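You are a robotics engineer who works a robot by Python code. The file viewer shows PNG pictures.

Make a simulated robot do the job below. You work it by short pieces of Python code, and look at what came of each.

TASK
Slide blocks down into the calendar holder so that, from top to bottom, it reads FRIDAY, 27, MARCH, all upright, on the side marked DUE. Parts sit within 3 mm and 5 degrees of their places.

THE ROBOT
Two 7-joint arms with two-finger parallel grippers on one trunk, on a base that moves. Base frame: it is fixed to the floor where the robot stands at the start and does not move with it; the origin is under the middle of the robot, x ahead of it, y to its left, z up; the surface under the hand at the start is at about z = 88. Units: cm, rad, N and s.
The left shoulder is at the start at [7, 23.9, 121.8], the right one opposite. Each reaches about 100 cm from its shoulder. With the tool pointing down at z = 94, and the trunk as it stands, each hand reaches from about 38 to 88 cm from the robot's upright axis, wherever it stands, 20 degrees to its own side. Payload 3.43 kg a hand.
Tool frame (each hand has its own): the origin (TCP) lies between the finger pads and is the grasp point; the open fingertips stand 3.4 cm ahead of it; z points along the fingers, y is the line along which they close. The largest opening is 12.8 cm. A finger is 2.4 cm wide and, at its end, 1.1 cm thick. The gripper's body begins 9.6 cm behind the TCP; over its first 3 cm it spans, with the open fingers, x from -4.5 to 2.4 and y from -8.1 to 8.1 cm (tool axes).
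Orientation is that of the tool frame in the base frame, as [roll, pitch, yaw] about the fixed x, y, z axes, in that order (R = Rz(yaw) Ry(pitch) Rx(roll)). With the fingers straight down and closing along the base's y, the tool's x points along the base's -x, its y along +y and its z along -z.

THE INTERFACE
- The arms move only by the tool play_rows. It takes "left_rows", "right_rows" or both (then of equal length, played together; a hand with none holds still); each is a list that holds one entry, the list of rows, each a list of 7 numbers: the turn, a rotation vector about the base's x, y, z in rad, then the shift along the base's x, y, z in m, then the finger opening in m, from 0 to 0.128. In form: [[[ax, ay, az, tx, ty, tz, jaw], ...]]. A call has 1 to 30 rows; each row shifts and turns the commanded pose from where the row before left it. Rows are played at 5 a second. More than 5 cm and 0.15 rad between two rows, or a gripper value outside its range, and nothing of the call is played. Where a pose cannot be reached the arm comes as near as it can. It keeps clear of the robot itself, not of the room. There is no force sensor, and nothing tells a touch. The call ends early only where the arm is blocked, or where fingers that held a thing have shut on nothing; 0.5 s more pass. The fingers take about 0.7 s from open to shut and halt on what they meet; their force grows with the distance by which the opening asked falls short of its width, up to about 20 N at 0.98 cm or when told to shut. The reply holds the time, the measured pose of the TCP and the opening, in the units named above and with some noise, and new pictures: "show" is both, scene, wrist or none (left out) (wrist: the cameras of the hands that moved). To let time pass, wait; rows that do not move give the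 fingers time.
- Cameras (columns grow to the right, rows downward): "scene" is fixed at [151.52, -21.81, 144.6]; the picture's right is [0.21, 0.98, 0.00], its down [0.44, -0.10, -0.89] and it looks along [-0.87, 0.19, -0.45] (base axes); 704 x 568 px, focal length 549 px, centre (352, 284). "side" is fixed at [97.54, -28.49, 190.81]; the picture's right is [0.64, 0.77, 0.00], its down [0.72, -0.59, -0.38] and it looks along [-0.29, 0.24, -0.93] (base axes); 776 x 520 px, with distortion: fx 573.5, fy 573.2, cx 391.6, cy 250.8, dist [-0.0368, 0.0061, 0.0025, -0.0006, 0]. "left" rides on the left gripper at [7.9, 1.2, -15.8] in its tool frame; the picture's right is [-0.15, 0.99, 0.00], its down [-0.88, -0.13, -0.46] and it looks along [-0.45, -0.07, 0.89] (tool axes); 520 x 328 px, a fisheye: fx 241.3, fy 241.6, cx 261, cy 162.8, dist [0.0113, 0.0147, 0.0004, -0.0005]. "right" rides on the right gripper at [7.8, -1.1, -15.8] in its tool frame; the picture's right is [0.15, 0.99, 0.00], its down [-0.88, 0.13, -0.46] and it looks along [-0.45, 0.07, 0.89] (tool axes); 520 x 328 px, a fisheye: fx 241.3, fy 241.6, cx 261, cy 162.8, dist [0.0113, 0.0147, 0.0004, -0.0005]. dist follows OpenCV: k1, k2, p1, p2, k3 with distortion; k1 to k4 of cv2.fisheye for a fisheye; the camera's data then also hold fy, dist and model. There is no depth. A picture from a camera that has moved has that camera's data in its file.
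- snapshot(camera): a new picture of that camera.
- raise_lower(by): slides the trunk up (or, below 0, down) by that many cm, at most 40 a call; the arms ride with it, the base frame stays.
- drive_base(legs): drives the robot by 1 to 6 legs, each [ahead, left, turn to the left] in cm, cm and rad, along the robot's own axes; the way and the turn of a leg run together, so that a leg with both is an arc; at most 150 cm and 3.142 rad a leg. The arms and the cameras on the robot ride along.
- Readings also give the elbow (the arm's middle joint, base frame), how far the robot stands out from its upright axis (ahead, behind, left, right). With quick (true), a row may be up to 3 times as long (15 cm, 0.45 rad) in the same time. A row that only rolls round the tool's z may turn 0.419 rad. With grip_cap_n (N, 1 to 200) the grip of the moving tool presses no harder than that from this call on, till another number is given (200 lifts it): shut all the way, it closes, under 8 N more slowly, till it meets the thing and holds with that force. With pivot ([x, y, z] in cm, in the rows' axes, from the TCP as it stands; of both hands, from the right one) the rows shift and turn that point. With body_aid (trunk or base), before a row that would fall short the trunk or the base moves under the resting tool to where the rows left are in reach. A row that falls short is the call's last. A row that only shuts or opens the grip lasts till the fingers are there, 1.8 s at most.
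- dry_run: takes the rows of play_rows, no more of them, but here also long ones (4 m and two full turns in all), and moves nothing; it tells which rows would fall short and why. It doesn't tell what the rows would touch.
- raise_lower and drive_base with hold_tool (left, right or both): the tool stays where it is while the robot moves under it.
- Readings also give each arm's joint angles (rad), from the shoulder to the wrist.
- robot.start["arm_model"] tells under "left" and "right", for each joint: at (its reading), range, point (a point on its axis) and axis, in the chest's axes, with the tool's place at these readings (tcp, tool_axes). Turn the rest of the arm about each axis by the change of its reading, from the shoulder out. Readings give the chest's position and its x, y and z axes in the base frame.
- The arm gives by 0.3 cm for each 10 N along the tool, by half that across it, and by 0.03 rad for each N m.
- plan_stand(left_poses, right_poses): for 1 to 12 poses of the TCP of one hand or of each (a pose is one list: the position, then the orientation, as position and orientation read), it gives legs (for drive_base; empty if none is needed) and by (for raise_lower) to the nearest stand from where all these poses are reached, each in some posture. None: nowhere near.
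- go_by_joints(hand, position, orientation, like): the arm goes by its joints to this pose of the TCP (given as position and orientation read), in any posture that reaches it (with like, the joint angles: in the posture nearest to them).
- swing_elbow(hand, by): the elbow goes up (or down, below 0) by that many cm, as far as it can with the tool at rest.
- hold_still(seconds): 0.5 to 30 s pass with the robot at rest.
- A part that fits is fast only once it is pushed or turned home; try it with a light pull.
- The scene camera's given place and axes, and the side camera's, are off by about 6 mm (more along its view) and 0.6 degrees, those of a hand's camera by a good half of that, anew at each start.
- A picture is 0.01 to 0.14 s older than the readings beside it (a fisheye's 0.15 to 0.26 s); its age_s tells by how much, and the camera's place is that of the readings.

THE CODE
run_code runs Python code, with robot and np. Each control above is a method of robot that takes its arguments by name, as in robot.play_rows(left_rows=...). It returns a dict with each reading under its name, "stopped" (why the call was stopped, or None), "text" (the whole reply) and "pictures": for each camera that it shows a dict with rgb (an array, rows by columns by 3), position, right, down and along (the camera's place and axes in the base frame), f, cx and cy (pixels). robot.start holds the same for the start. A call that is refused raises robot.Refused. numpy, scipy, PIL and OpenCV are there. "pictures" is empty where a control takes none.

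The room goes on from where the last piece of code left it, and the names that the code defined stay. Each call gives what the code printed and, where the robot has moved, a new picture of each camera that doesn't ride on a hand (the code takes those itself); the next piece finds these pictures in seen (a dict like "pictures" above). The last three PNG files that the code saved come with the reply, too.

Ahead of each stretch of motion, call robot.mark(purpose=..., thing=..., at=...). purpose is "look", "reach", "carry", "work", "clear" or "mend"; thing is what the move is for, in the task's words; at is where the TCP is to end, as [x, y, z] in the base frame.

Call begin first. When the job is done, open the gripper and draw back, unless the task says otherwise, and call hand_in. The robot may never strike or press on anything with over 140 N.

Request:
begin()

```text
The code runs in /workdir/runs/start0.
time: 0.0
left_position: [64.57, 23.8, 119.11]
left_orientation: [3.141, -0.002, -3.141]
left_width: 12.83
left_joint angles: [1.716, 0.611, -1.216, 1.496, -1.478, 2.012, -2.217]
left_elbow: [43.38, 45.98, 128.31]
right_position: [49.18, -17.48, 116.53]
right_orientation: [-3.141, -0.001, 3.14]
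right_width: 12.82
right_joint angles: [1.67, 0.658, -1.141, 2.047, -1.262, 1.962, -1.674]
right_elbow: [42.4, -47.54, 126.57]
trunk travel left (down, up): [-69.8, 24.2]
robot x, y, heading: [0.22, 0.45, -0.004]
stands out: [70.4, 29.9, 54.5, 55.8]
chest position: [0.43, 0.06, 121.73]
chest axes: [[1.0, 0.0, -0.0044], [0.0, 1.0, -0.0001], [0.0044, 0.0001, 1.0]]
at 0 s; pictures: scene, side
```

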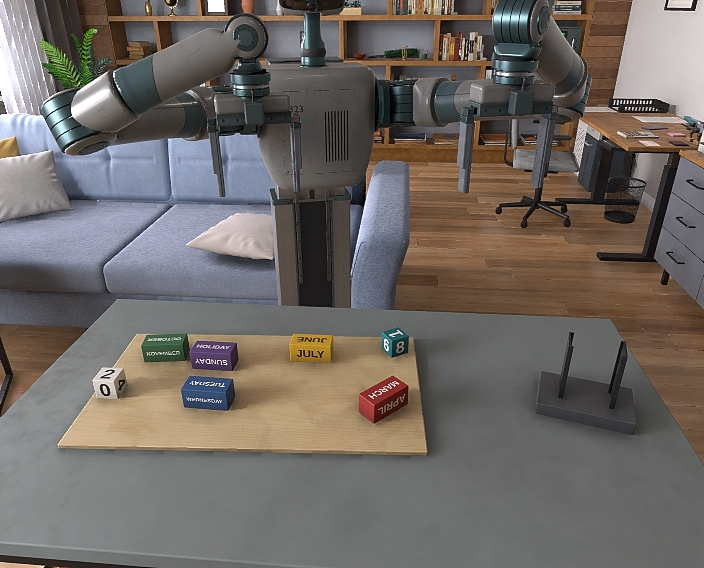

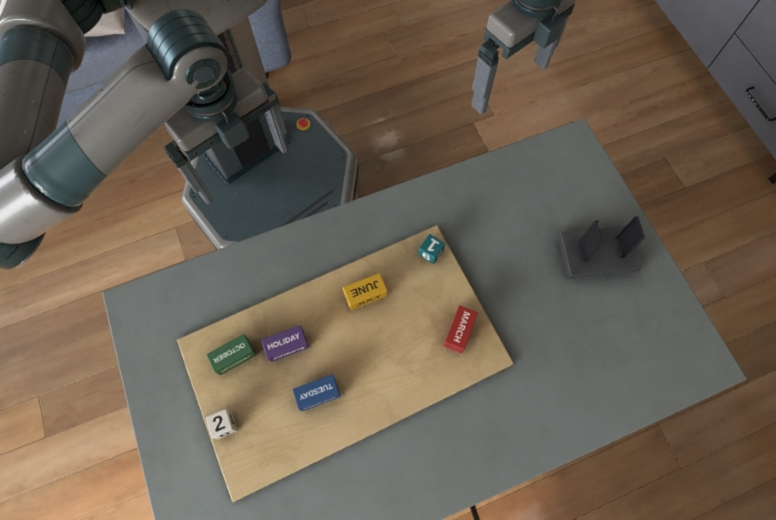

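```python
from PIL import Image
import cv2, json
print(robot.start.keys())
print({k:v for k,v in robot.start.items() if k not in('pictures','text')})
P={}
for c in ['scene','side','left','right']:
    r=robot.snapshot(camera=c)
    P[c]=r['pictures'][c]
    print(c,{k:v for k,v in P[c].items() if k!='rgb'})
def crop(p,box,s,name):
    im=Image.fromarray(p['rgb']).crop(box); im=im.resize((im.width*s,im.height*s),Image.LANCZOS); im.save(name)
crop(P['scene'],(50,310,440,470),4,'a.png')
crop(P['left'],(0,0,520,328),2,'b.png')
crop(P['right'],(0,0,520,328),2,'c.png')
```

```text
dict_keys(['stopped', 'text', 'time', 'left_position', 'left_orientation', 'left_width', 'left_joint angles', 'left_elbow', 'right_position', 'right_orientation', 'right_width', 'right_joint angles', 'right_elbow', 'trunk travel left (down, up)', 'robot x, y, heading', 'stands out', 'chest position', 'chest axes', 'pictures', 'arm_model'])
{'stopped': None, 'time': 0.0, 'left_position': [64.57, 23.8, 119.11], 'left_orientation': [3.141, -0.002, -3.141], 'left_width': 12.83, 'left_joint angles': [1.716, 0.611, -1.216, 1.496, -1.478, 2.012, -2.217], 'left_elbow': [43.38, 45.98, 128.31], 'right_position': [49.18, -17.48, 116.53], 'right_orientation': [-3.141, -0.001, 3.14], 'right_width': 12.82, 'right_joint angles': [1.67, 0.658, -1.141, 2.047, -1.262, 1.962, -1.674], 'right_elbow': [42.4, -47.54, 126.57], 'trunk travel left (down, up)': [-69.8, 24.2], 'robot x, y, heading': [0.22, 0.45, -0.004], 'stands out': [70.4, 29.9, 54.5, 55.8], 'chest position': [0.43, 0.06, 121.73], 'chest axes': [[1.0, 0.0, -0.0044], [0.0, 1.0, -0.0001], [0.0044, 0.0001, 1.0]], 'arm_model': {'left': {'at': [1.71618, 0.61156, -1.21667, 1.4954, -1.47794, 2.01202, -2.21604], 'range': [[-1.15192, 2.96706], [-0.40143, 2.56563], [-2.56563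, 2.56563], [0.03491, 2.51327], [-2.86234, 2.86234], [-2.00713, 2.00713], [-3.00197, 3.00197]], 'point': [[6.46, 16.32, 0.07], [6.46, 23.94, 0.07], [16.86, 31.31, 1.64], [42.71, 46.03, 6.69], [51.05, 40.3, 11.62], [63.42, 23.76, 21.49], [63.46, 23.76, 15.99]], 'axis': [[0.0, -1.0, -0.0001], [-0.1493, -0.0001, 0.9888], [-0.8096, -0.5742, -0.1223], [0.3369, -0.2838, -0.8978], [-0.5404, 0.7226, -0.4312], [0.799, 0.6014, 0.0065], [-0.0079, -0.0002, 1.0]], 'slides': [False, False, False, False, False, False, False], 'tcp': [63.6, 23.77, -2.11], 'tool_axes': [[-1.0, 0.0001, -0.0079], [0.0001, 1.0, 0.0002], [0.0079, 0.0002, -1.0]]}, 'right': {'at': [1.66958, 0.65869, -1.14162, 2.04797, -1.26152, 1.96123, -1.67395], 'range': [[-1.15192, 2.96706], [-0.40143, 2.56563], [-2.56563, 2.56563], [0.03491, 2.51327], [-2.86234, 2.86234], [-2.00713, 2.00713], [-3.00197, 3.00197]], 'point': [[6.46, -16.34, 0.06], [6.46, -23.95, 0.06], [16.57, -31.82, 1.11], [41.82, -47.83, 5.09], [45.86, -38.62, 10.14], [47.98, -17.56, 18.87], [48.02, -17.56, 13.37]], 'axis': [[0.0, -1.0, -0.0001], [0.1031, 0.0001, -0.9947], [0.7866, -0.6121, 0.0815], [-0.3471, -0.3292, 0.8781], [0.0923, 0.9198, 0.3813], [-0.9946, 0.1031, -0.0079], [0.0079, 0.0, -1.0]], 'slides': [False, False, False, False, False, False, False], 'tcp': [48.16, -17.56, -4.73], 'tool_axes': [[-1.0, 0.0001, -0.0079], [0.0001, 1.0, 0.0], [0.0079, 0.0, -1.0]]}}}
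scene {'position': array([151.52, -21.81, 144.6 ]), 'right': array([0.2127, 0.9771, 0.    ]), 'down': array([ 0.4424, -0.0963, -0.8916]), 'along': array([-0.8712,  0.1896, -0.4528]), 'f': 549.3, 'cx': 352.0, 'cy': 284.0, 'age_s': 0.031}
side {'position': array([ 97.54, -28.49, 190.81]), 'right': array([0.6356, 0.772 , 0.    ]), 'down': array([ 0.7154, -0.589 , -0.3759]), 'along': array([-0.2902,  0.2389, -0.9267]), 'f': 573.5, 'cx': 391.6, 'cy': 250.8, 'fy': 573.2, 'dist': array([-0.0368,  0.0061,  0.0025, -0.0006,  0.    ]), 'model': 'radial', 'age_s': 0.023}
left {'position': array([ 56.85,  24.95, 134.74]), 'right': array([ 1.454e-01,  9.894e-01, -9.000e-04]), 'down': array([ 0.8813, -0.1291,  0.4546]), 'along': array([ 0.4496, -0.0669, -0.8908]), 'f': 241.3, 'cx': 261.0, 'cy': 162.8, 'fy': 241.6, 'dist': array([ 0.0113,  0.0147,  0.0004, -0.0005]), 'model': 'fisheye', 'age_s': 0.2}
right {'position': array([ 41.64, -18.74, 132.48]), 'right': array([-1.459e-01,  9.893e-01,  9.000e-04]), 'down': array([0.8802, 0.1295, 0.4565]), 'along': array([ 0.4516,  0.0673, -0.8897]), 'f': 241.3, 'cx': 261.0, 'cy': 162.8, 'fy': 241.6, 'dist': array([ 0.0113,  0.0147,  0.0004, -0.0005]), 'model': 'fisheye', 'age_s': 0.191}
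at 0 s; pictures: a.png, b.png, c.png
```

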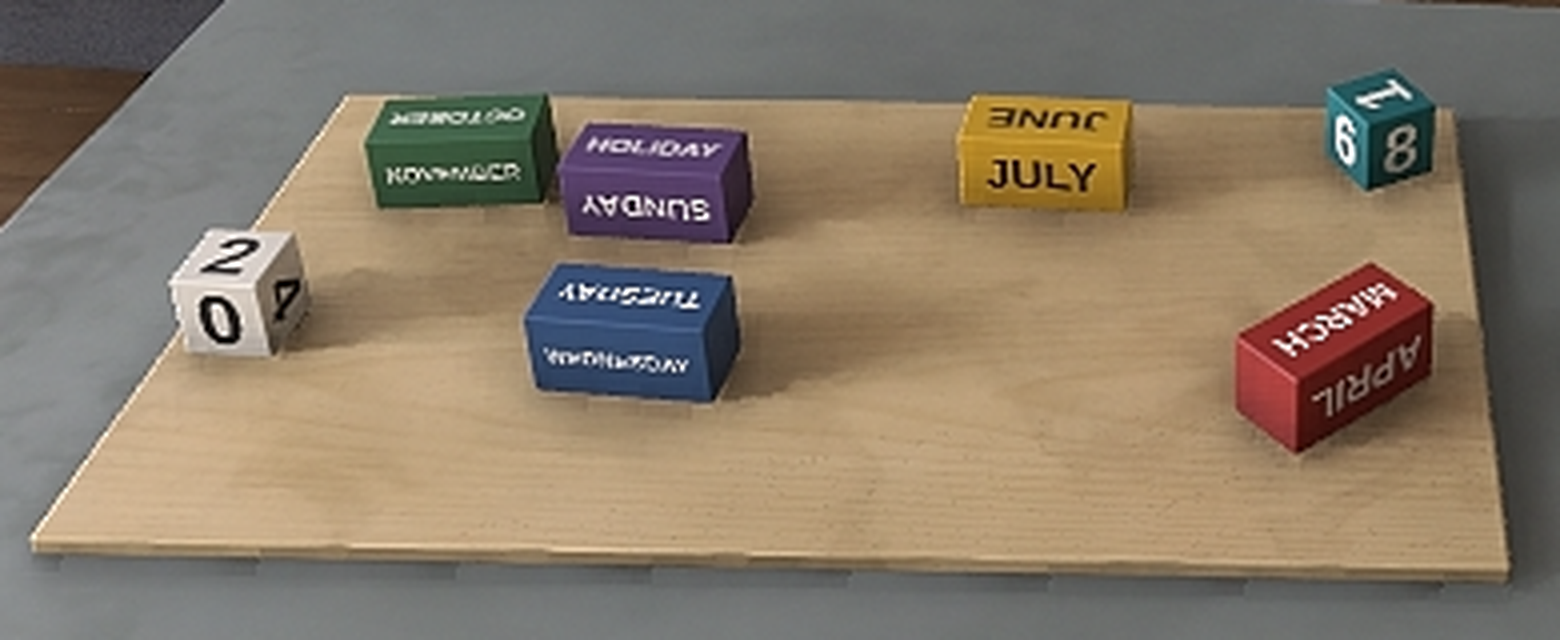

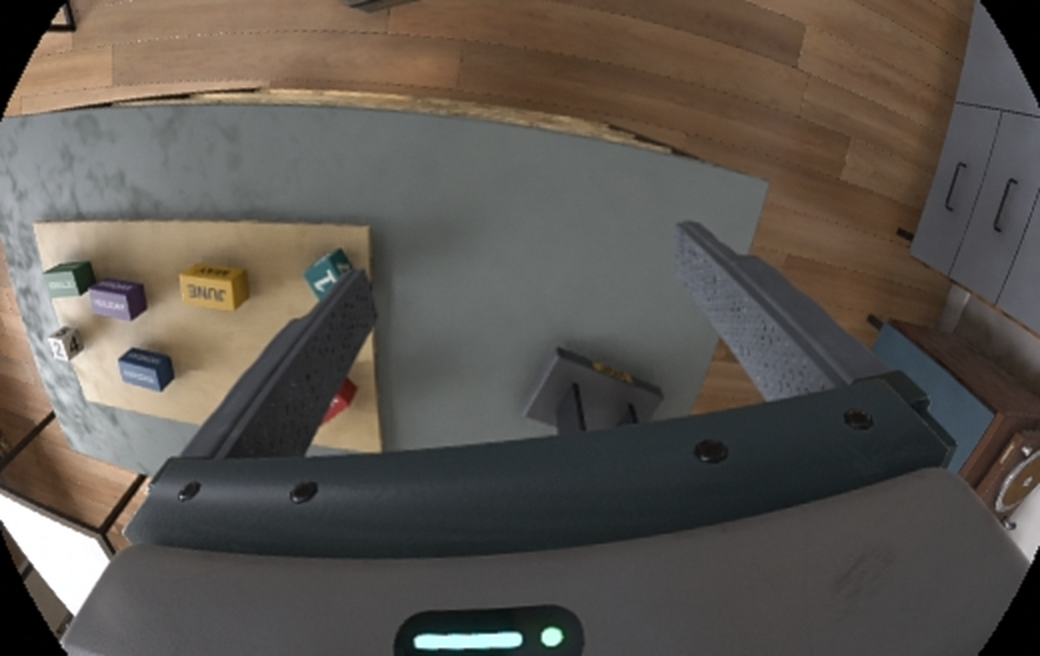

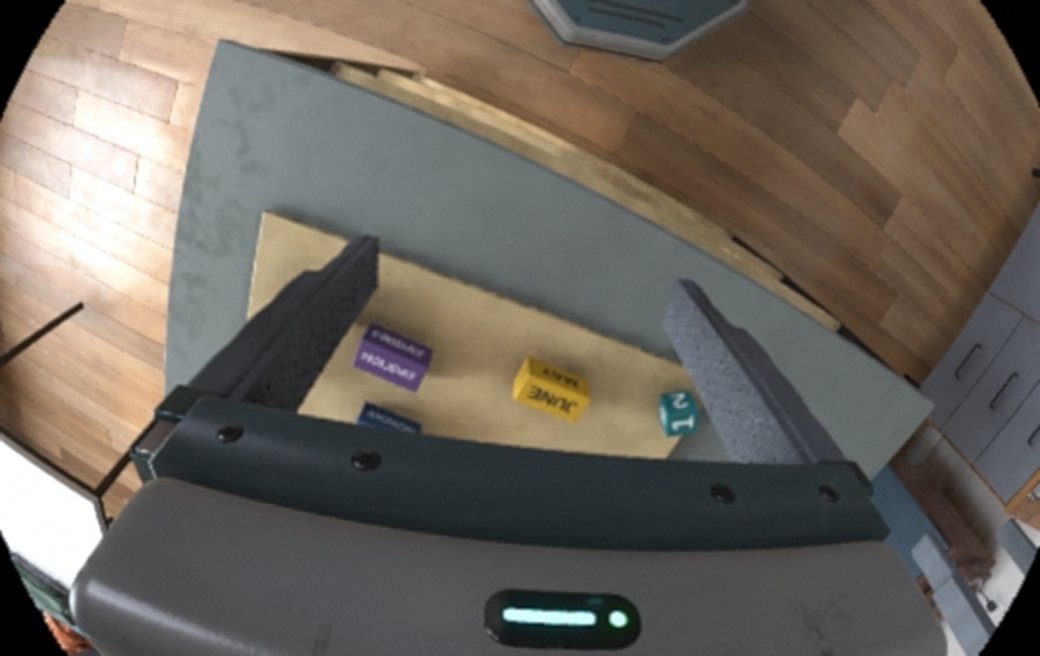

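```python
def snap(c,n=6):
    ps=[robot.snapshot(camera=c)['pictures'][c] for _ in range(n)]
    p=dict(ps[-1]); p['rgb']=np.mean([q['rgb'].astype(float) for q in ps],0).round().astype(np.uint8)
    for k in ['position','right','down','along']: p[k]=np.mean([q[k] for q in ps],0)
    return p
P0={c:snap(c) for c in ['scene','side','left','right']}
def tile(p,box,s):
    im=Image.fromarray(p['rgb']).crop(box); return im.resize((int(im.width*s),int(im.height*s)),Image.BICUBIC)
def mosaic(ims,name,cols=3):
    w=max(i.width for i in ims);h=max(i.height for i in ims)
    rows=(len(ims)+cols-1)//cols
    M=Image.new('RGB',(w*min(cols,len(ims)),h*rows))
    for k,i in enumerate(ims): M.paste(i,((k%cols)*w,(k//cols)*h))
    M.save(name)
mosaic([tile(P0['scene'],(525,320,645,440),6),tile(P0['side'],(545,190,665,310),6)],'a.png')
mosaic([tile(P0['left'],(255,160,345,230),8),tile(P0['left'],(10,110,100,200),8),tile(P0['right'],(165,150,235,220),10),tile(P0['right'],(305,175,375,245),10)],'b.png',2)
mosaic([tile(P0['side'],(170,220,520,510),4)],'c.png')
```

```text
at 0 s; pictures: a.png, b.png, c.png
```

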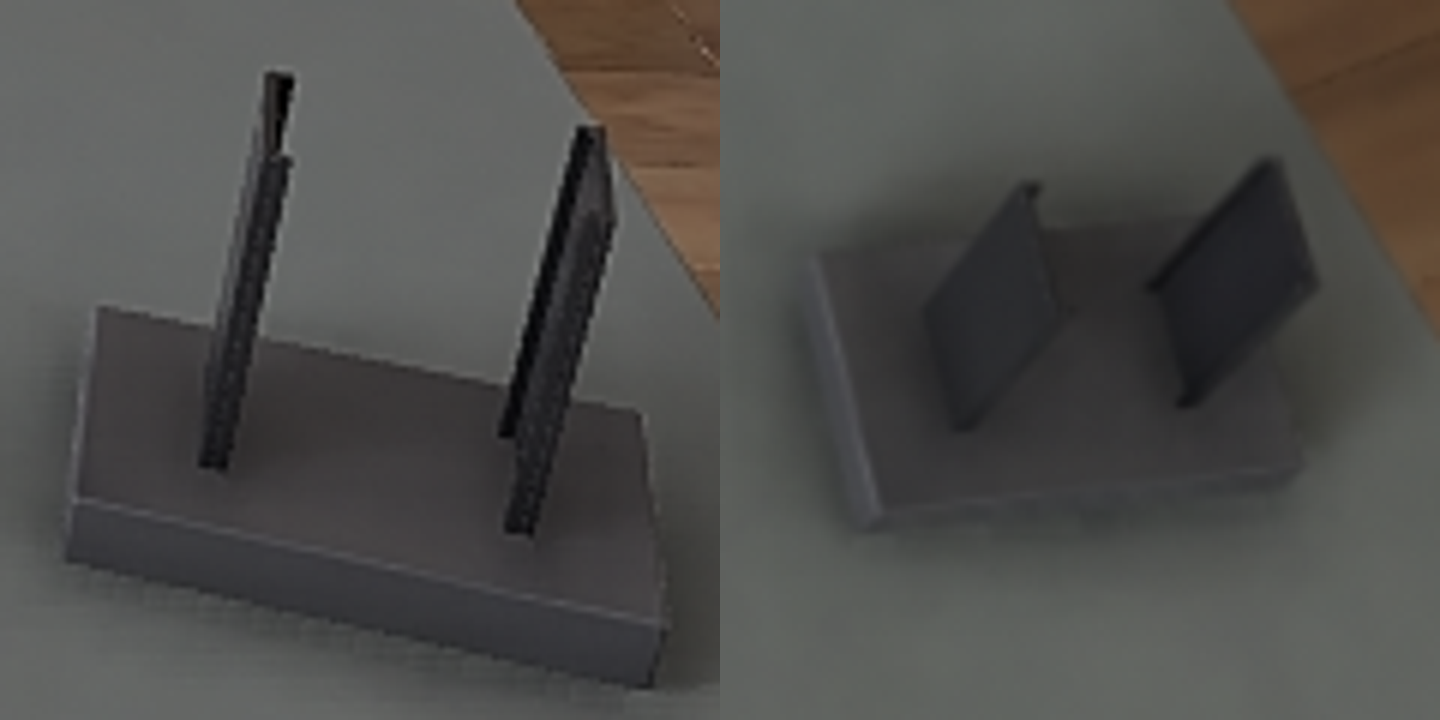

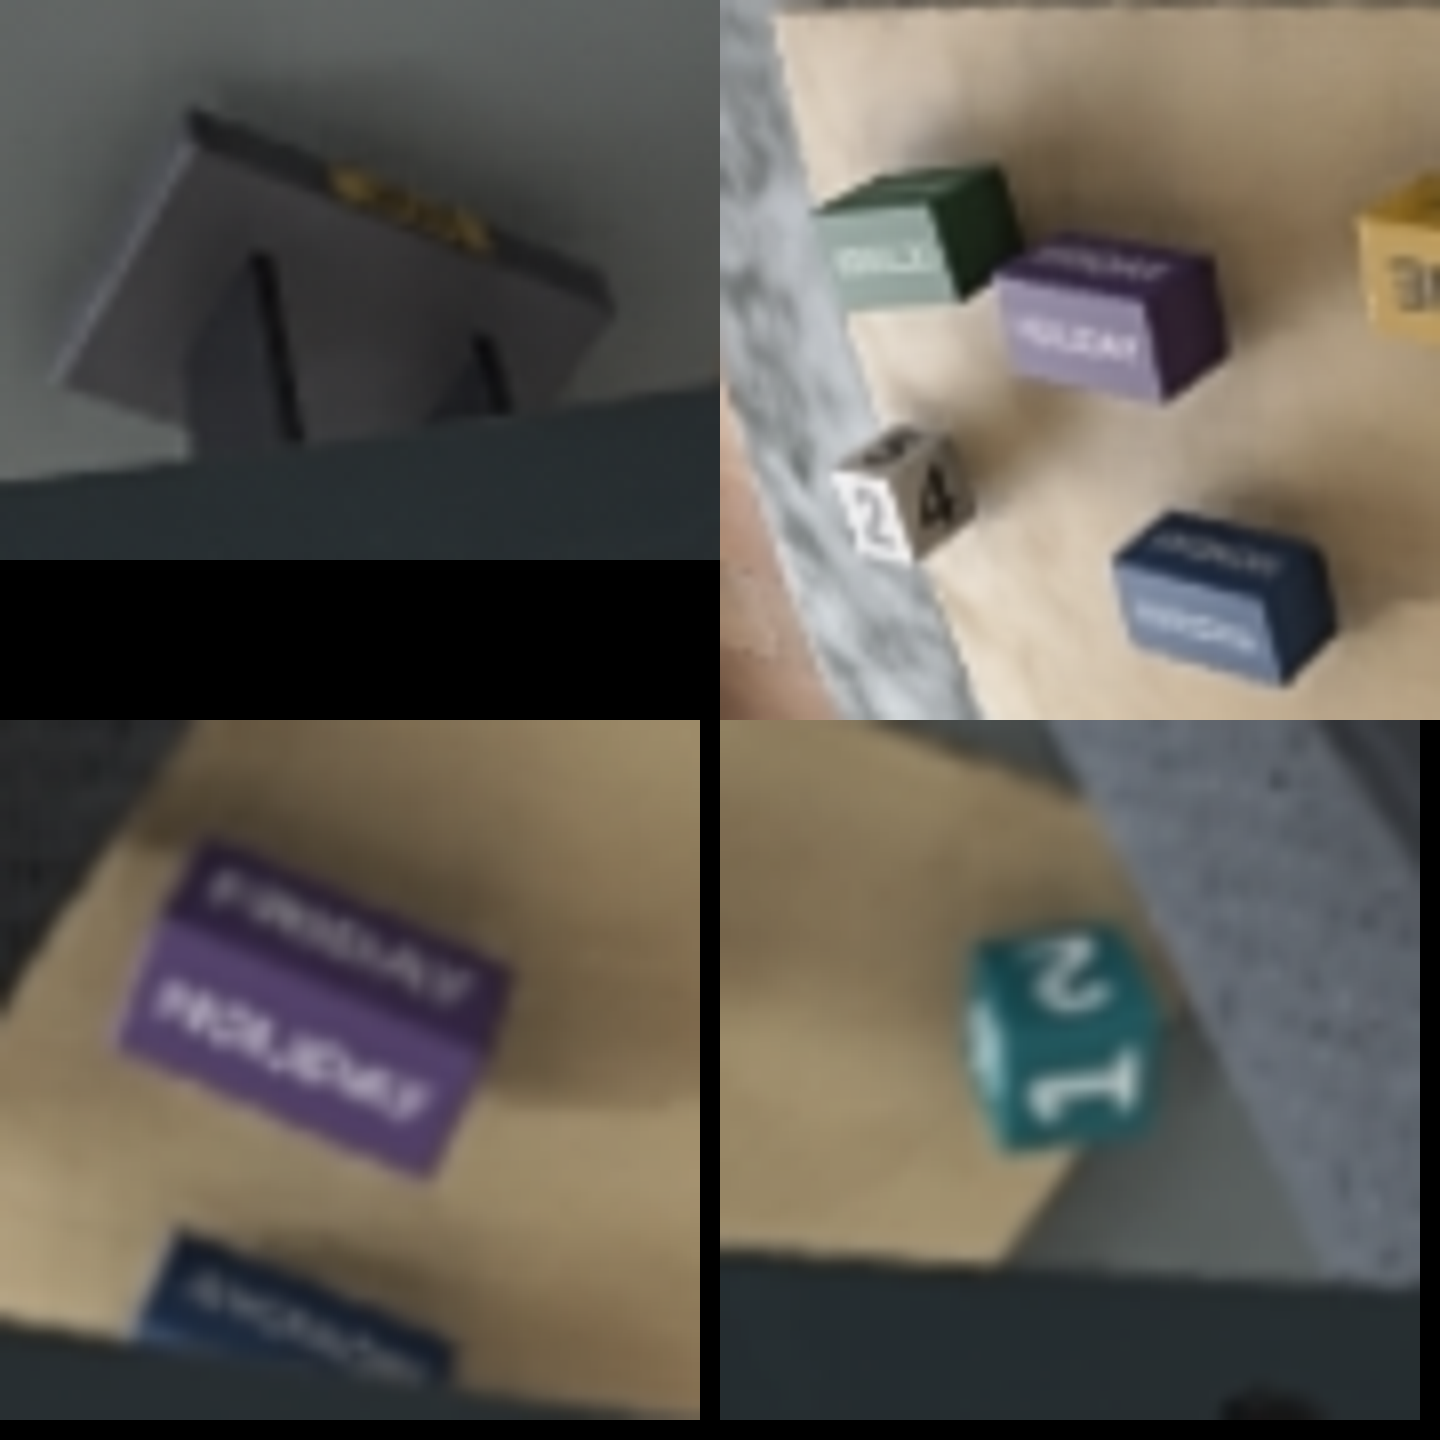

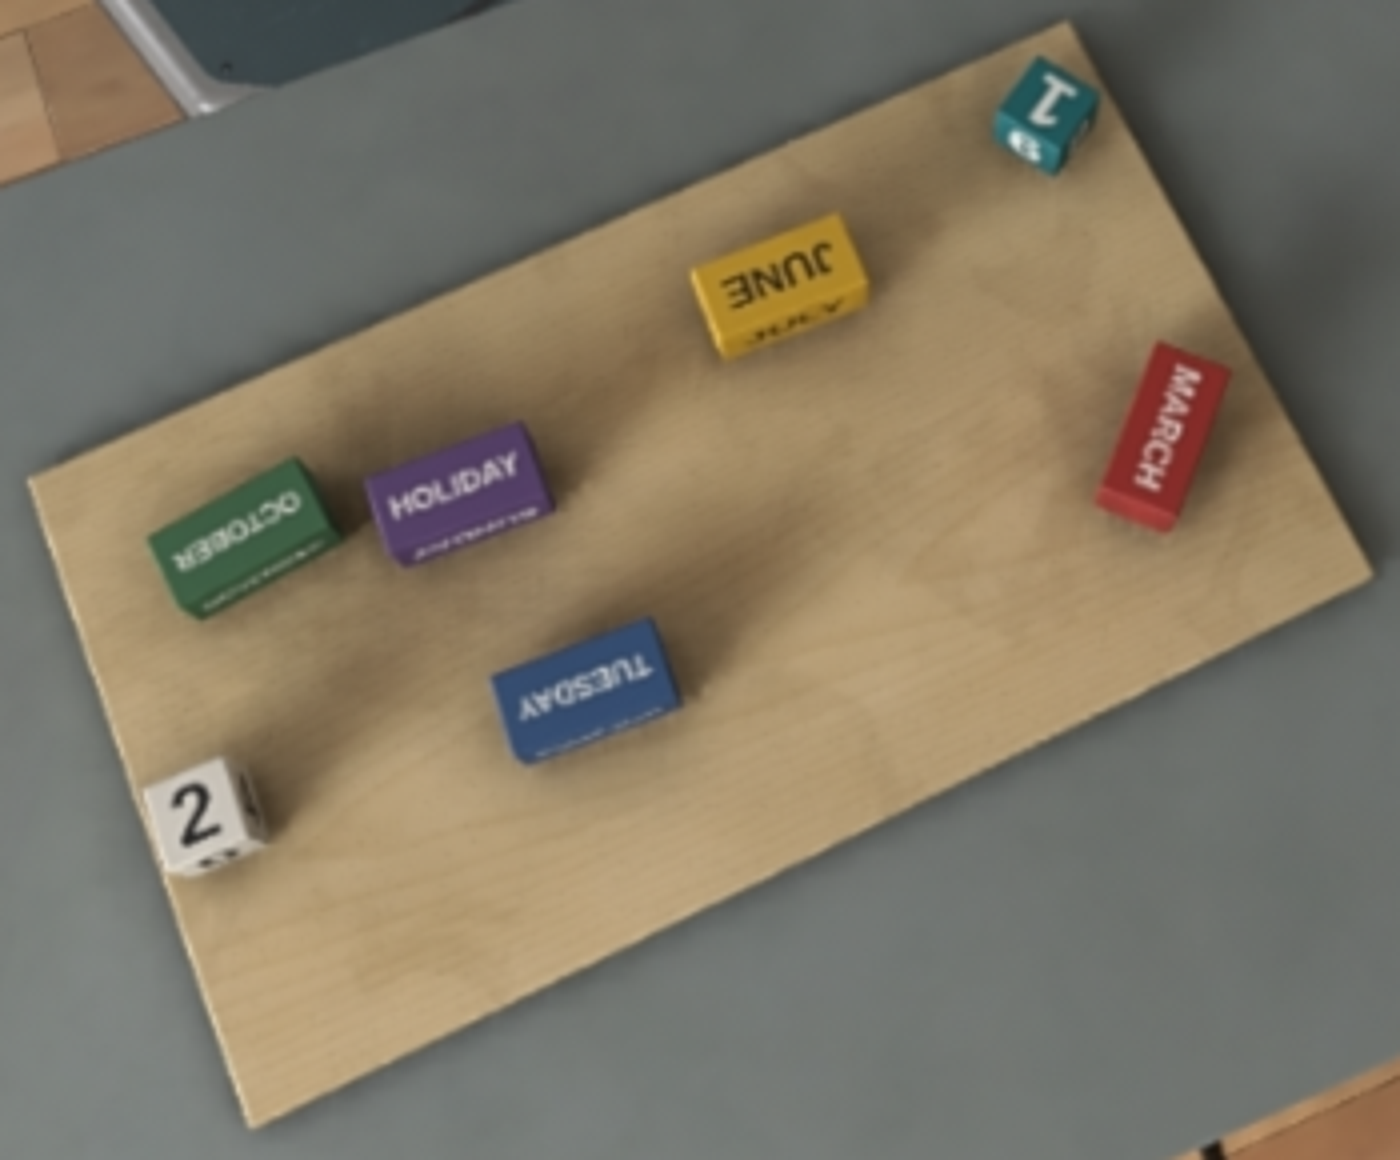

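```python
from scipy.spatial.transform import Rotation as Rot
from scipy.optimize import least_squares
def camR(p): 
    M=np.array([p['right'],p['down'],p['along']]).T
    U,_,Vt=np.linalg.svd(M); return U@Vt
def projc(p,Xc):
    Xc=np.atleast_2d(Xc); fx=p['f'];fy=p.get('fy',fx); m=p.get('model')
    if m=='fisheye':
        r=np.hypot(Xc[:,0],Xc[:,1]); th=np.arctan2(r,Xc[:,2]); k=p['dist']
        td=th*(1+k[0]*th**2+k[1]*th**4+k[2]*th**6+k[3]*th**8); s=td/np.maximum(r,1e-9)
        x=Xc[:,0]*s;y=Xc[:,1]*s
    else:
        x=Xc[:,0]/Xc[:,2];y=Xc[:,1]/Xc[:,2]
        if m=='radial':
            k1,k2,p1,p2,k3=p['dist'];r2=x*x+y*y;s=1+k1*r2+k2*r2**2+k3*r2**3
            x,y=x*s+2*p1*x*y+p2*(r2+2*x*x),y*s+p1*(r2+2*y*y)+2*p2*x*y
    return np.c_[fx*x+p['cx'],fy*y+p['cy']]
def proj(p,X): return projc(p,(np.atleast_2d(X)-p['position'])@camR(p))
def ray(p,uv):
    K=np.array([[p['f'],0,p['cx']],[0,p.get('fy',p['f']),p['cy']],[0,0,1]]);m=p.get('model')
    pt=np.array(uv,float).reshape(1,1,2)
    if m=='fisheye': x=cv2.fisheye.undistortPoints(pt,K,np.array(p['dist'],float))[0,0]
    elif m=='radial': x=cv2.undistortPoints(pt,K,np.array(p['dist'],float))[0,0]
    else: x=cv2.undistortPoints(pt,K,None)[0,0]
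    d=camR(p)@np.array([x[0],x[1],1]); return d/np.linalg.norm(d)
def onz(p,uv,z):
    d=ray(p,uv); return p['position']+d*(z-p['position'][2])/d[2]
def tri(obs):
    A=np.zeros((3,3));b=np.zeros(3)
    for p,uv in obs:
        d=ray(p,uv);M=np.eye(3)-np.outer(d,d);A+=M;b+=M@p['position']
    X=np.linalg.solve(A,b); return X,[np.round(proj(p,X)[0]-uv,1) for p,uv in obs]
np.set_printoptions(precision=2,suppress=True,linewidth=160)
sc=lambda x,y:(P0['scene'],(50+x/4,310+y/4)); sd=lambda x,y:(P0['side'],(170+x/4,220+y/4))
sch=lambda x,y:(P0['scene'],(525+x/6,320+y/6)); sdh=lambda x,y:(P0['side'],(545+(x-720)/6,190+y/6))
pts={'board1':[sc(346,97),sd(28,480)],'board2':[sc(1455,110),sd(1070,20)],'board3':[sc(1509,570),sd(1374,574)],'board4':[sc(31,540),sd(252,1128)],
'red1':[sc(1373,263),sd(1162,341)],'red2':[sc(1434,300),sd(1230,368)],'red3':[sc(1297,379),sd(1168,514)],'red4':[sc(1236,339),sd(1098,484)],
'pur1':[sc(585,123),sd(365,478)],'pur2':[sc(749,130),sd(522,421)],'pur3':[sc(733,178),sd(549,488)],'pur4':[sc(559,170),sd(391,546)],
'wh1':[sc(205,229),sd(143,785)],'wh2':[sc(296,232),sd(220,757)],'wh3':[sc(260,282),sd(247,832)],'wh4':[sc(170,279),sd(168,860)],
'hb1':[sch(98,306),sdh(815,253)],'hb2':[sch(76,497),sdh(884,512)],'hb3':[sch(666,623),sdh(1303,466)],
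'ht1':[sch(280,74),sdh(1032,184)],'ht2':[sch(592,127),sdh(1270,158)],'ht3':[sch(600,215),sdh(1315,283)],'hf1':[sch(213,468),sdh(963,430)],'hf2':[sch(519,534),sdh(1187,406)]}
for k,o in pts.items(): print(k,*tri(o))
```

```text
board1 [ 53.73 -43.49  87.44] [array([-0.1,  0. ]), array([ 0.1, -0.1])]
board2 [66.78  8.68 87.72] [array([-0.4,  0.1]), array([ 0.3, -0.2])]
board3 [96.11  1.2  87.62] [array([-0.3,  0.1]), array([ 0.2, -0.1])]
board4 [ 83.18 -50.74  87.55] [array([-0.1,  0. ]), array([ 0. , -0.1])]
red1 [82.48 -0.   91.43] [array([-0.1,  0. ]), array([ 0., -0.])]
red2 [85.37  1.57 91.46] [array([-0.5,  0.1]), array([ 0.4, -0.3])]
red3 [88.48 -4.84 91.14] [array([-1.1,  0.3]), array([ 0.8, -0.6])]
red4 [85.5 -6.4 91. ] [array([-0.4,  0.1]), array([ 0.3, -0.2])]
pur1 [ 64.77 -31.33  91.24] [array([ 0.1, -0. ]), array([-0.1,  0. ])]
pur2 [ 67.12 -24.33  91.36] [array([-0.6,  0.1]), array([ 0.5, -0.4])]
pur3 [ 70.22 -25.16  90.99] [array([-0.8,  0.2]), array([ 0.6, -0.5])]
pur4 [ 67.91 -32.27  90.96] [array([ 0.6, -0.1]), array([-0.4,  0.4])]
wh1 [ 69.69 -46.25  91.22] [array([ 1.1, -0.2]), array([-0.7,  0.8])]
wh2 [ 70.74 -42.82  91.23] [array([-0.7,  0.1]), array([ 0.5, -0.5])]
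wh3 [ 74.03 -43.67  91.25] [array([-0.5,  0.1]), array([ 0.3, -0.3])]
wh4 [ 72.89 -47.06  91.14] [array([ 0.9, -0.1]), array([-0.5,  0.6])]
hb1 [83.62 25.76 89.16] [array([-0.6,  0.2]), array([ 0.5, -0.3])]
hb2 [91.25 20.89 89.28] [array([-0.3,  0.1]), array([ 0.2, -0.1])]
hb3 [98.73 32.54 89.25] [array([-1.3,  0.3]), array([ 0.9, -0.4])]
ht1 [87.51 27.09 99.07] [array([-0.6,  0.2]), array([ 0.5, -0.2])]
ht2 [91.48 33.32 99.07] [array([-0.9,  0.3]), array([ 0.7, -0.3])]
ht3 [94.99 31.1  99.11] [array([-0.1,  0. ]), array([ 0.1, -0. ])]
hf1 [90.95 24.93 89.28] [array([-0.7,  0.2]), array([ 0.6, -0.3])]
hf2 [94.97 31.15 89.24] [array([-0.9,  0.3]), array([ 0.7, -0.3])]
at 0 s; pictures: none, as the robot has not moved
```

```python
for i in range(4):
    r=robot.snapshot(camera='left'); print({k:v for k,v in r.items() if k not in('pictures',)}, r['pictures']['left']['position'], r['pictures']['left']['along'].round(4).tolist())
print('table', [onz(P0['side'],uv,87.0) for uv in [(104,292),(584,120),(746,381)]])
print('base', [onz(P0['side'],uv,25.0) for uv in [(355,155),(352,200),(312,110),(185,200),(220,245)]])
print(robot.plan_stand(left_poses=[[91,29,93,np.pi,0,np.pi-0.57],[91,29,106,np.pi,0,np.pi-0.57]],right_poses=[[85.5,-2.5,92,np.pi,0,np.pi+0.45],[70,5,92,np.pi,0,np.pi+0.45],[72,-45,92,np.pi,0,np.pi-0.25]]))
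mosaic([tile(P0['scene'],(440,60,590,210),5),tile(P0['scene'],(180,60,330,240),4),tile(P0['side'],(460,0,590,130),5),tile(P0['right'],(322,190,356,224),20)],'a.png',2)
```

```text
{'stopped': None, 'text': 'taken', 'taken': ''} [ 56.85  24.95 134.74] [0.4496, -0.0669, -0.8908]
{'stopped': None, 'text': 'taken', 'taken': ''} [ 56.85  24.95 134.74] [0.4496, -0.0669, -0.8908]
{'stopped': None, 'text': 'taken', 'taken': ''} [ 56.85  24.95 134.74] [0.4496, -0.0669, -0.8908]
{'stopped': None, 'text': 'taken', 'taken': ''} [ 56.85  24.95 134.74] [0.4496, -0.0669, -0.8908]
table [array([ 36.57, -49.57,  87.  ]), array([67.88, 50.06, 87.  ]), array([125.5,  31.8,  87. ])]
base [array([11.02, 26.85, 25.  ]), array([23.74, 15.65, 25.  ]), array([-12.88,  26.54,  25.  ]), array([-10.93, -26.24,  25.  ]), array([  9.79, -26.09,  25.  ])]
{'stopped': None, 'text': 'legs: [[22.5, 7.5, 0.0]]\nby: 0.0', 'legs': [[22.5, 7.5, 0.0]], 'by': 0.0, 'pictures': {}}
at 0 s; pictures: scene, side, a.png
```

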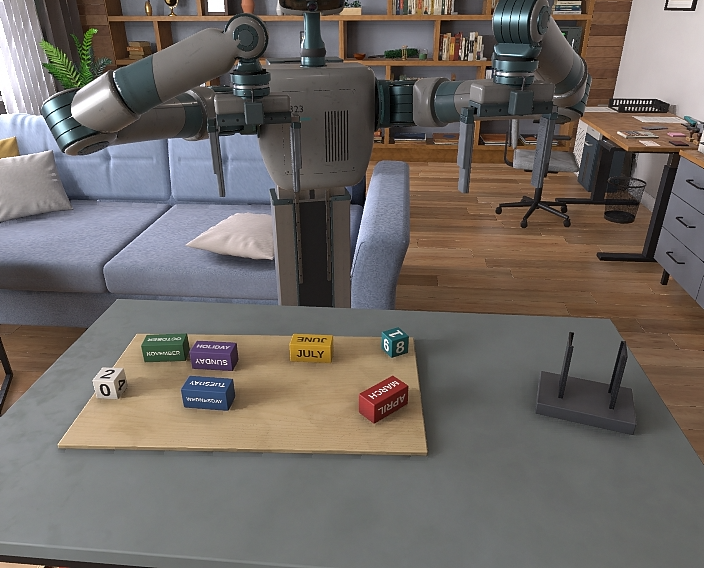

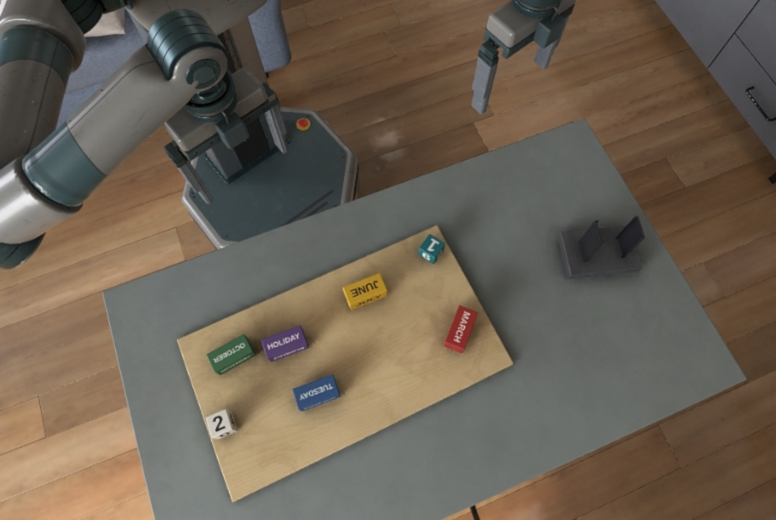

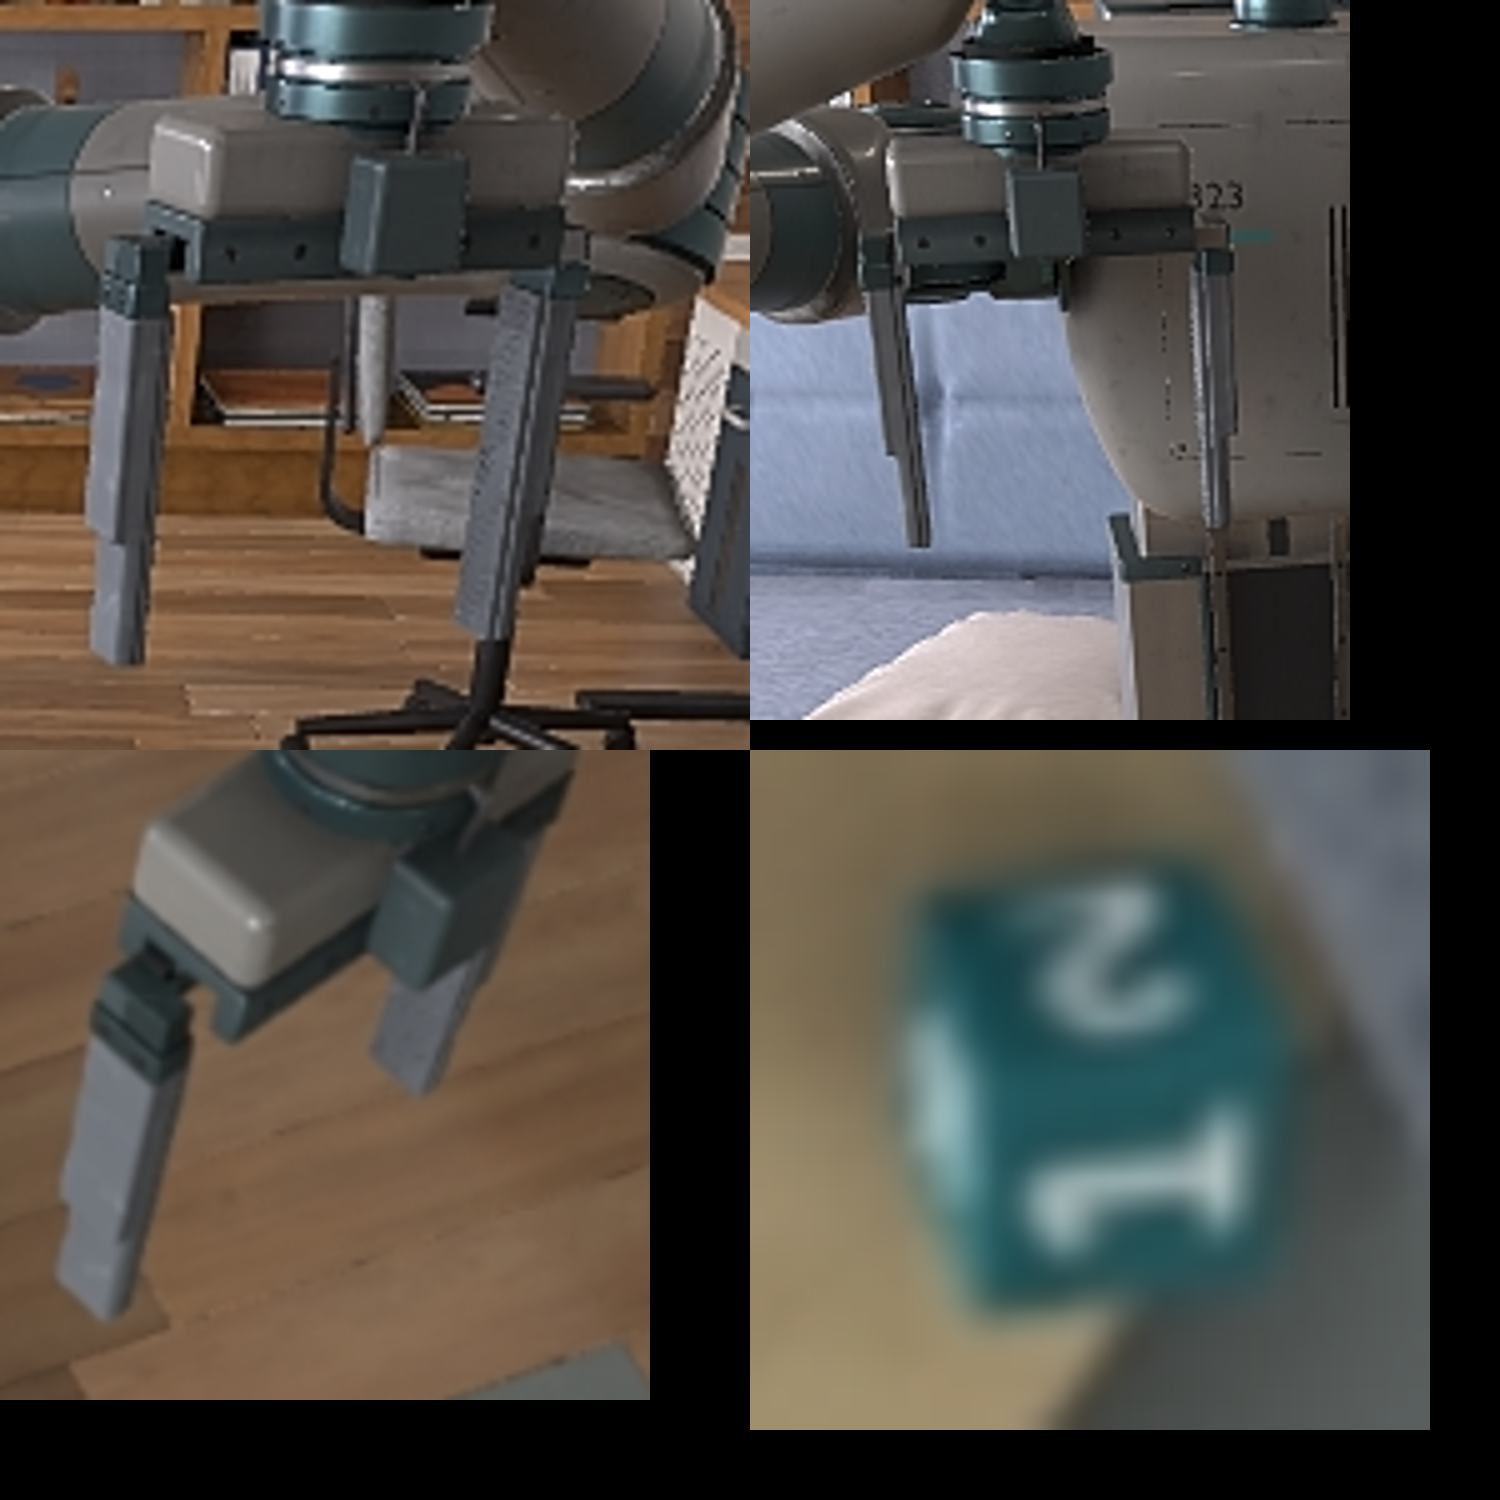

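```python
from scipy.ndimage import map_coordinates, gaussian_filter
from PIL import ImageDraw
Rz=lambda a:Rot.from_euler('z',a).as_matrix()
Rx=lambda a:Rot.from_euler('x',a).as_matrix()
Ry=lambda a:Rot.from_euler('y',a).as_matrix()
RV=lambda v:Rot.from_rotvec(v).as_matrix()
def T_(R,t): T=np.eye(4);T[:3,:3]=R;T[:3,3]=t;return T
inv=np.linalg.inv
def ap(T,X): return np.atleast_2d(X)@T[:3,:3].T+T[:3,3]
def camT(p): return T_(camR(p),p['position'])
def toolT(r,h): return T_(Rot.from_euler('xyz',r[h+'_orientation']).as_matrix(),r[h+'_position'])
for h in ['left','right']:
    M=inv(toolT(robot.start,h))@camT(P0[h]); print(h,M.round(3).tolist())
EDG=[]
for a in range(3):
    b,c=[i for i in range(3) if i!=a]
    for sb in(-1,1):
        for sc_ in(-1,1): EDG.append((a,b,sb,c,sc_))
def occluded(C,X,boxes,shrink=0.02):
    occ=np.zeros(len(X),bool)
    for T,h in boxes:
        Ti=inv(T);o=ap(Ti,C)[0];d=ap(Ti,X)-o;hh=np.array(h)-shrink
        with np.errstate(divide='ignore',invalid='ignore'):
            t1=(-hh-o)/d;t2=(hh-o)/d
        tn=np.minimum(t1,t2).max(1);tf=np.maximum(t1,t2).min(1)
        occ|=(tn<tf)&(tn<1)&(tf>0)
    return occ
def grip_boxes(T,w,m=0.0):
    B=[]
    for s in(-1,1):
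        B.append((T@T_(np.eye(3),[0,s*(w/2+0.55),1.5]),np.array([1.2,0.55,1.9])+m))
        B.append((T@T_(np.eye(3),[0,s*(w/2+0.8),-5.0]),np.array([1.2,0.8,4.7])+m))
    B.append((T@T_(np.eye(3),[0,0,-12.5]),np.array([2.5,6.6,2.9])+m))
    B.append((T@T_(np.eye(3),[-3.4,0,-12]),np.array([1.1,1.7,2])+m))
    B.append((T@T_(np.eye(3),[0,0,-21]),np.array([3.5,3.5,6])+m))
    return B
def overlay(p,Tc,boxes,box,s,occ=None,gain=1,hide=True):
    im=tile(p,box,s)
    if gain!=1: im=Image.fromarray(np.clip(np.array(im).astype(float)*gain,0,255).astype(np.uint8))
    d=ImageDraw.Draw(im);Ti=inv(Tc)
    for T,h in boxes:
        for a,b,sb,c,sc_ in EDG:
            n=max(4,int(h[a]*10));U=np.zeros((n,3));U[:,a]=np.linspace(-1,1,n);U[:,b]=sb;U[:,c]=sc_
            X=ap(T,U*h)
            if hide: X=X[~occluded(Tc[:3,3],X,boxes+(occ or []))]
            if len(X)==0: continue
            for u,v in projc(p,ap(Ti,X)):
                x=(u-box[0])*s;y=(v-box[1])*s;d.rectangle([x-.6,y-.6,x+.6,y+.6],fill=(0,255,0))
    return im
def autobox(p,Tc,boxes,pad=8,sq=True):
    cs=np.array([[i,j,k] for i in(-1,1) for j in(-1,1) for k in(-1,1)])
    uv=np.vstack([projc(p,ap(inv(Tc)@T,cs*h)) for T,h in boxes]);lo=uv.min(0)-pad;hi=uv.max(0)+pad
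    c=(lo+hi)/2;r=int(max(hi-lo)/2)+1;c=c.astype(int)
    return (c[0]-r,c[1]-r,c[0]+r,c[1]+r)
def topinit(cs):
    X=np.array([onz(P0['side'],sd(*c)[1],91.15) for c in cs]);c=X.mean(0);d=(X[1]-X[0])+(X[2]-X[3]);return np.array([c[0],c[1],np.arctan2(d[1],d[0])])
par={'red':topinit([(1162,341),(1098,484),(1168,514),(1230,368)]),'pur':topinit([(365,478),(522,421),(549,488),(391,546)]),
'wh':topinit([(143,785),(220,757),(247,832),(168,860)]),'teal':topinit([(1042,54),(1100,96),(1058,150),(998,108)]),
'grn':topinit([(148,536),(298,457),(332,521),(182,600)]),'blu':topinit([(490,675),(651,616),(676,686),(515,746)]),'yel':topinit([(690,268),(840,212),(868,274),(716,331)])}
print(par)
par.update({'zb':np.array([87.6]),'dim':np.array([3.5,7.1,3.5]),'board':np.array([74.95,-21.09,np.arctan2(52.1,13),26.85,15.15]),
 'hold':np.array([91.2,29.15,np.arctan2(11.65,7.48),89.25]),'hbase':np.array([6.92,4.52,2.2,0.0]),'hwall':np.array([3.65,0.3,1.85,0.3,0.25,9.8]),
 'c_scene':np.zeros(6),'c_side':np.zeros(6),'c_left':np.zeros(6),'c_right':np.zeros(6)})
# hwall: inner half length, wall thickness, inner half depth, lip thickness, lip overhang, height
def hdims(q,k): return np.array([q['dim'][2]]*3)/2 if k in('wh','teal') else np.array([q['dim'][1],q['dim'][0],q['dim'][0]])/2
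def holdT(q): return T_(Rz(q['hold'][2]),[q['hold'][0],q['hold'][1],q['hold'][3]])
def world(q):
    B={}
    for k in['red','pur','wh','teal','grn','blu','yel']:
        h=hdims(q,k);B[k]=(T_(Rz(q[k][2]),[q[k][0],q[k][1],q['zb'][0]+h[2]]),h)
    b=q['board'];B['board']=(T_(Rz(b[2]),[b[0],b[1],q['zb'][0]-0.25]),np.array([b[3],b[4],0.25]))
    H=holdT(q);hb=q['hbase'];L,t,D,lt,lo,hh=q['hwall'];I=np.eye(3)
    B['hbase']=(H@T_(I,[0,hb[3],-hb[2]/2]),np.array([hb[0],hb[1],hb[2]/2]))
    for s in(-1,1):
        B['hw%d'%s]=(H@T_(I,[s*(L+t/2),0,hh/2]),np.array([t/2,D,hh/2]))
        for f in(-1,1): B['hl%d%d'%(s,f)]=(H@T_(I,[s*(L+(t-lo)/2),f*(D+lt/2),hh/2]),np.array([(t+lo)/2,lt/2,hh/2]))
    return B
HK=['hbase','hw-1','hw1','hl-1-1','hl-11','hl1-1','hl11']
W=world(par)
mosaic([overlay(P0[c],camT(P0[c]),list(W.values()),b,s) for c,b,s in[('left',(0,90,350,240),4),('right',(100,90,400,240),4)]],'a.png',1)
mosaic([overlay(P0[c],camT(P0[c]),[W[k] for k in HK],b,s,gain=2) for c,b,s in[('scene',(525,320,645,440),7),('side',(545,190,665,310),7)]],'b.png',2)
```

```text
left [[-0.146, -0.88, -0.451, 7.751], [0.989, -0.129, -0.068, 1.164], [0.001, -0.456, 0.89, -15.614], [0.0, 0.0, 0.0, 1.0]]
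right [[0.147, -0.88, -0.452, 7.554], [0.989, 0.131, 0.069, -1.281], [-0.001, -0.458, 0.889, -15.942], [0.0, 0.0, 0.0, 1.0]]
{'red': array([85.44, -2.47, -1.13]), 'pur': array([ 67.51, -28.31,   1.25]), 'wh': array([ 71.81, -44.93,   1.23]), 'teal': array([70.37,  3.82,  0.22]), 'grn': array([ 63.1 , -36.84,   1.39]), 'blu': array([ 77.93, -29.12,   1.24]), 'yel': array([ 68.83, -11.22,   1.26])}
at 0 s; pictures: a.png, b.png
```

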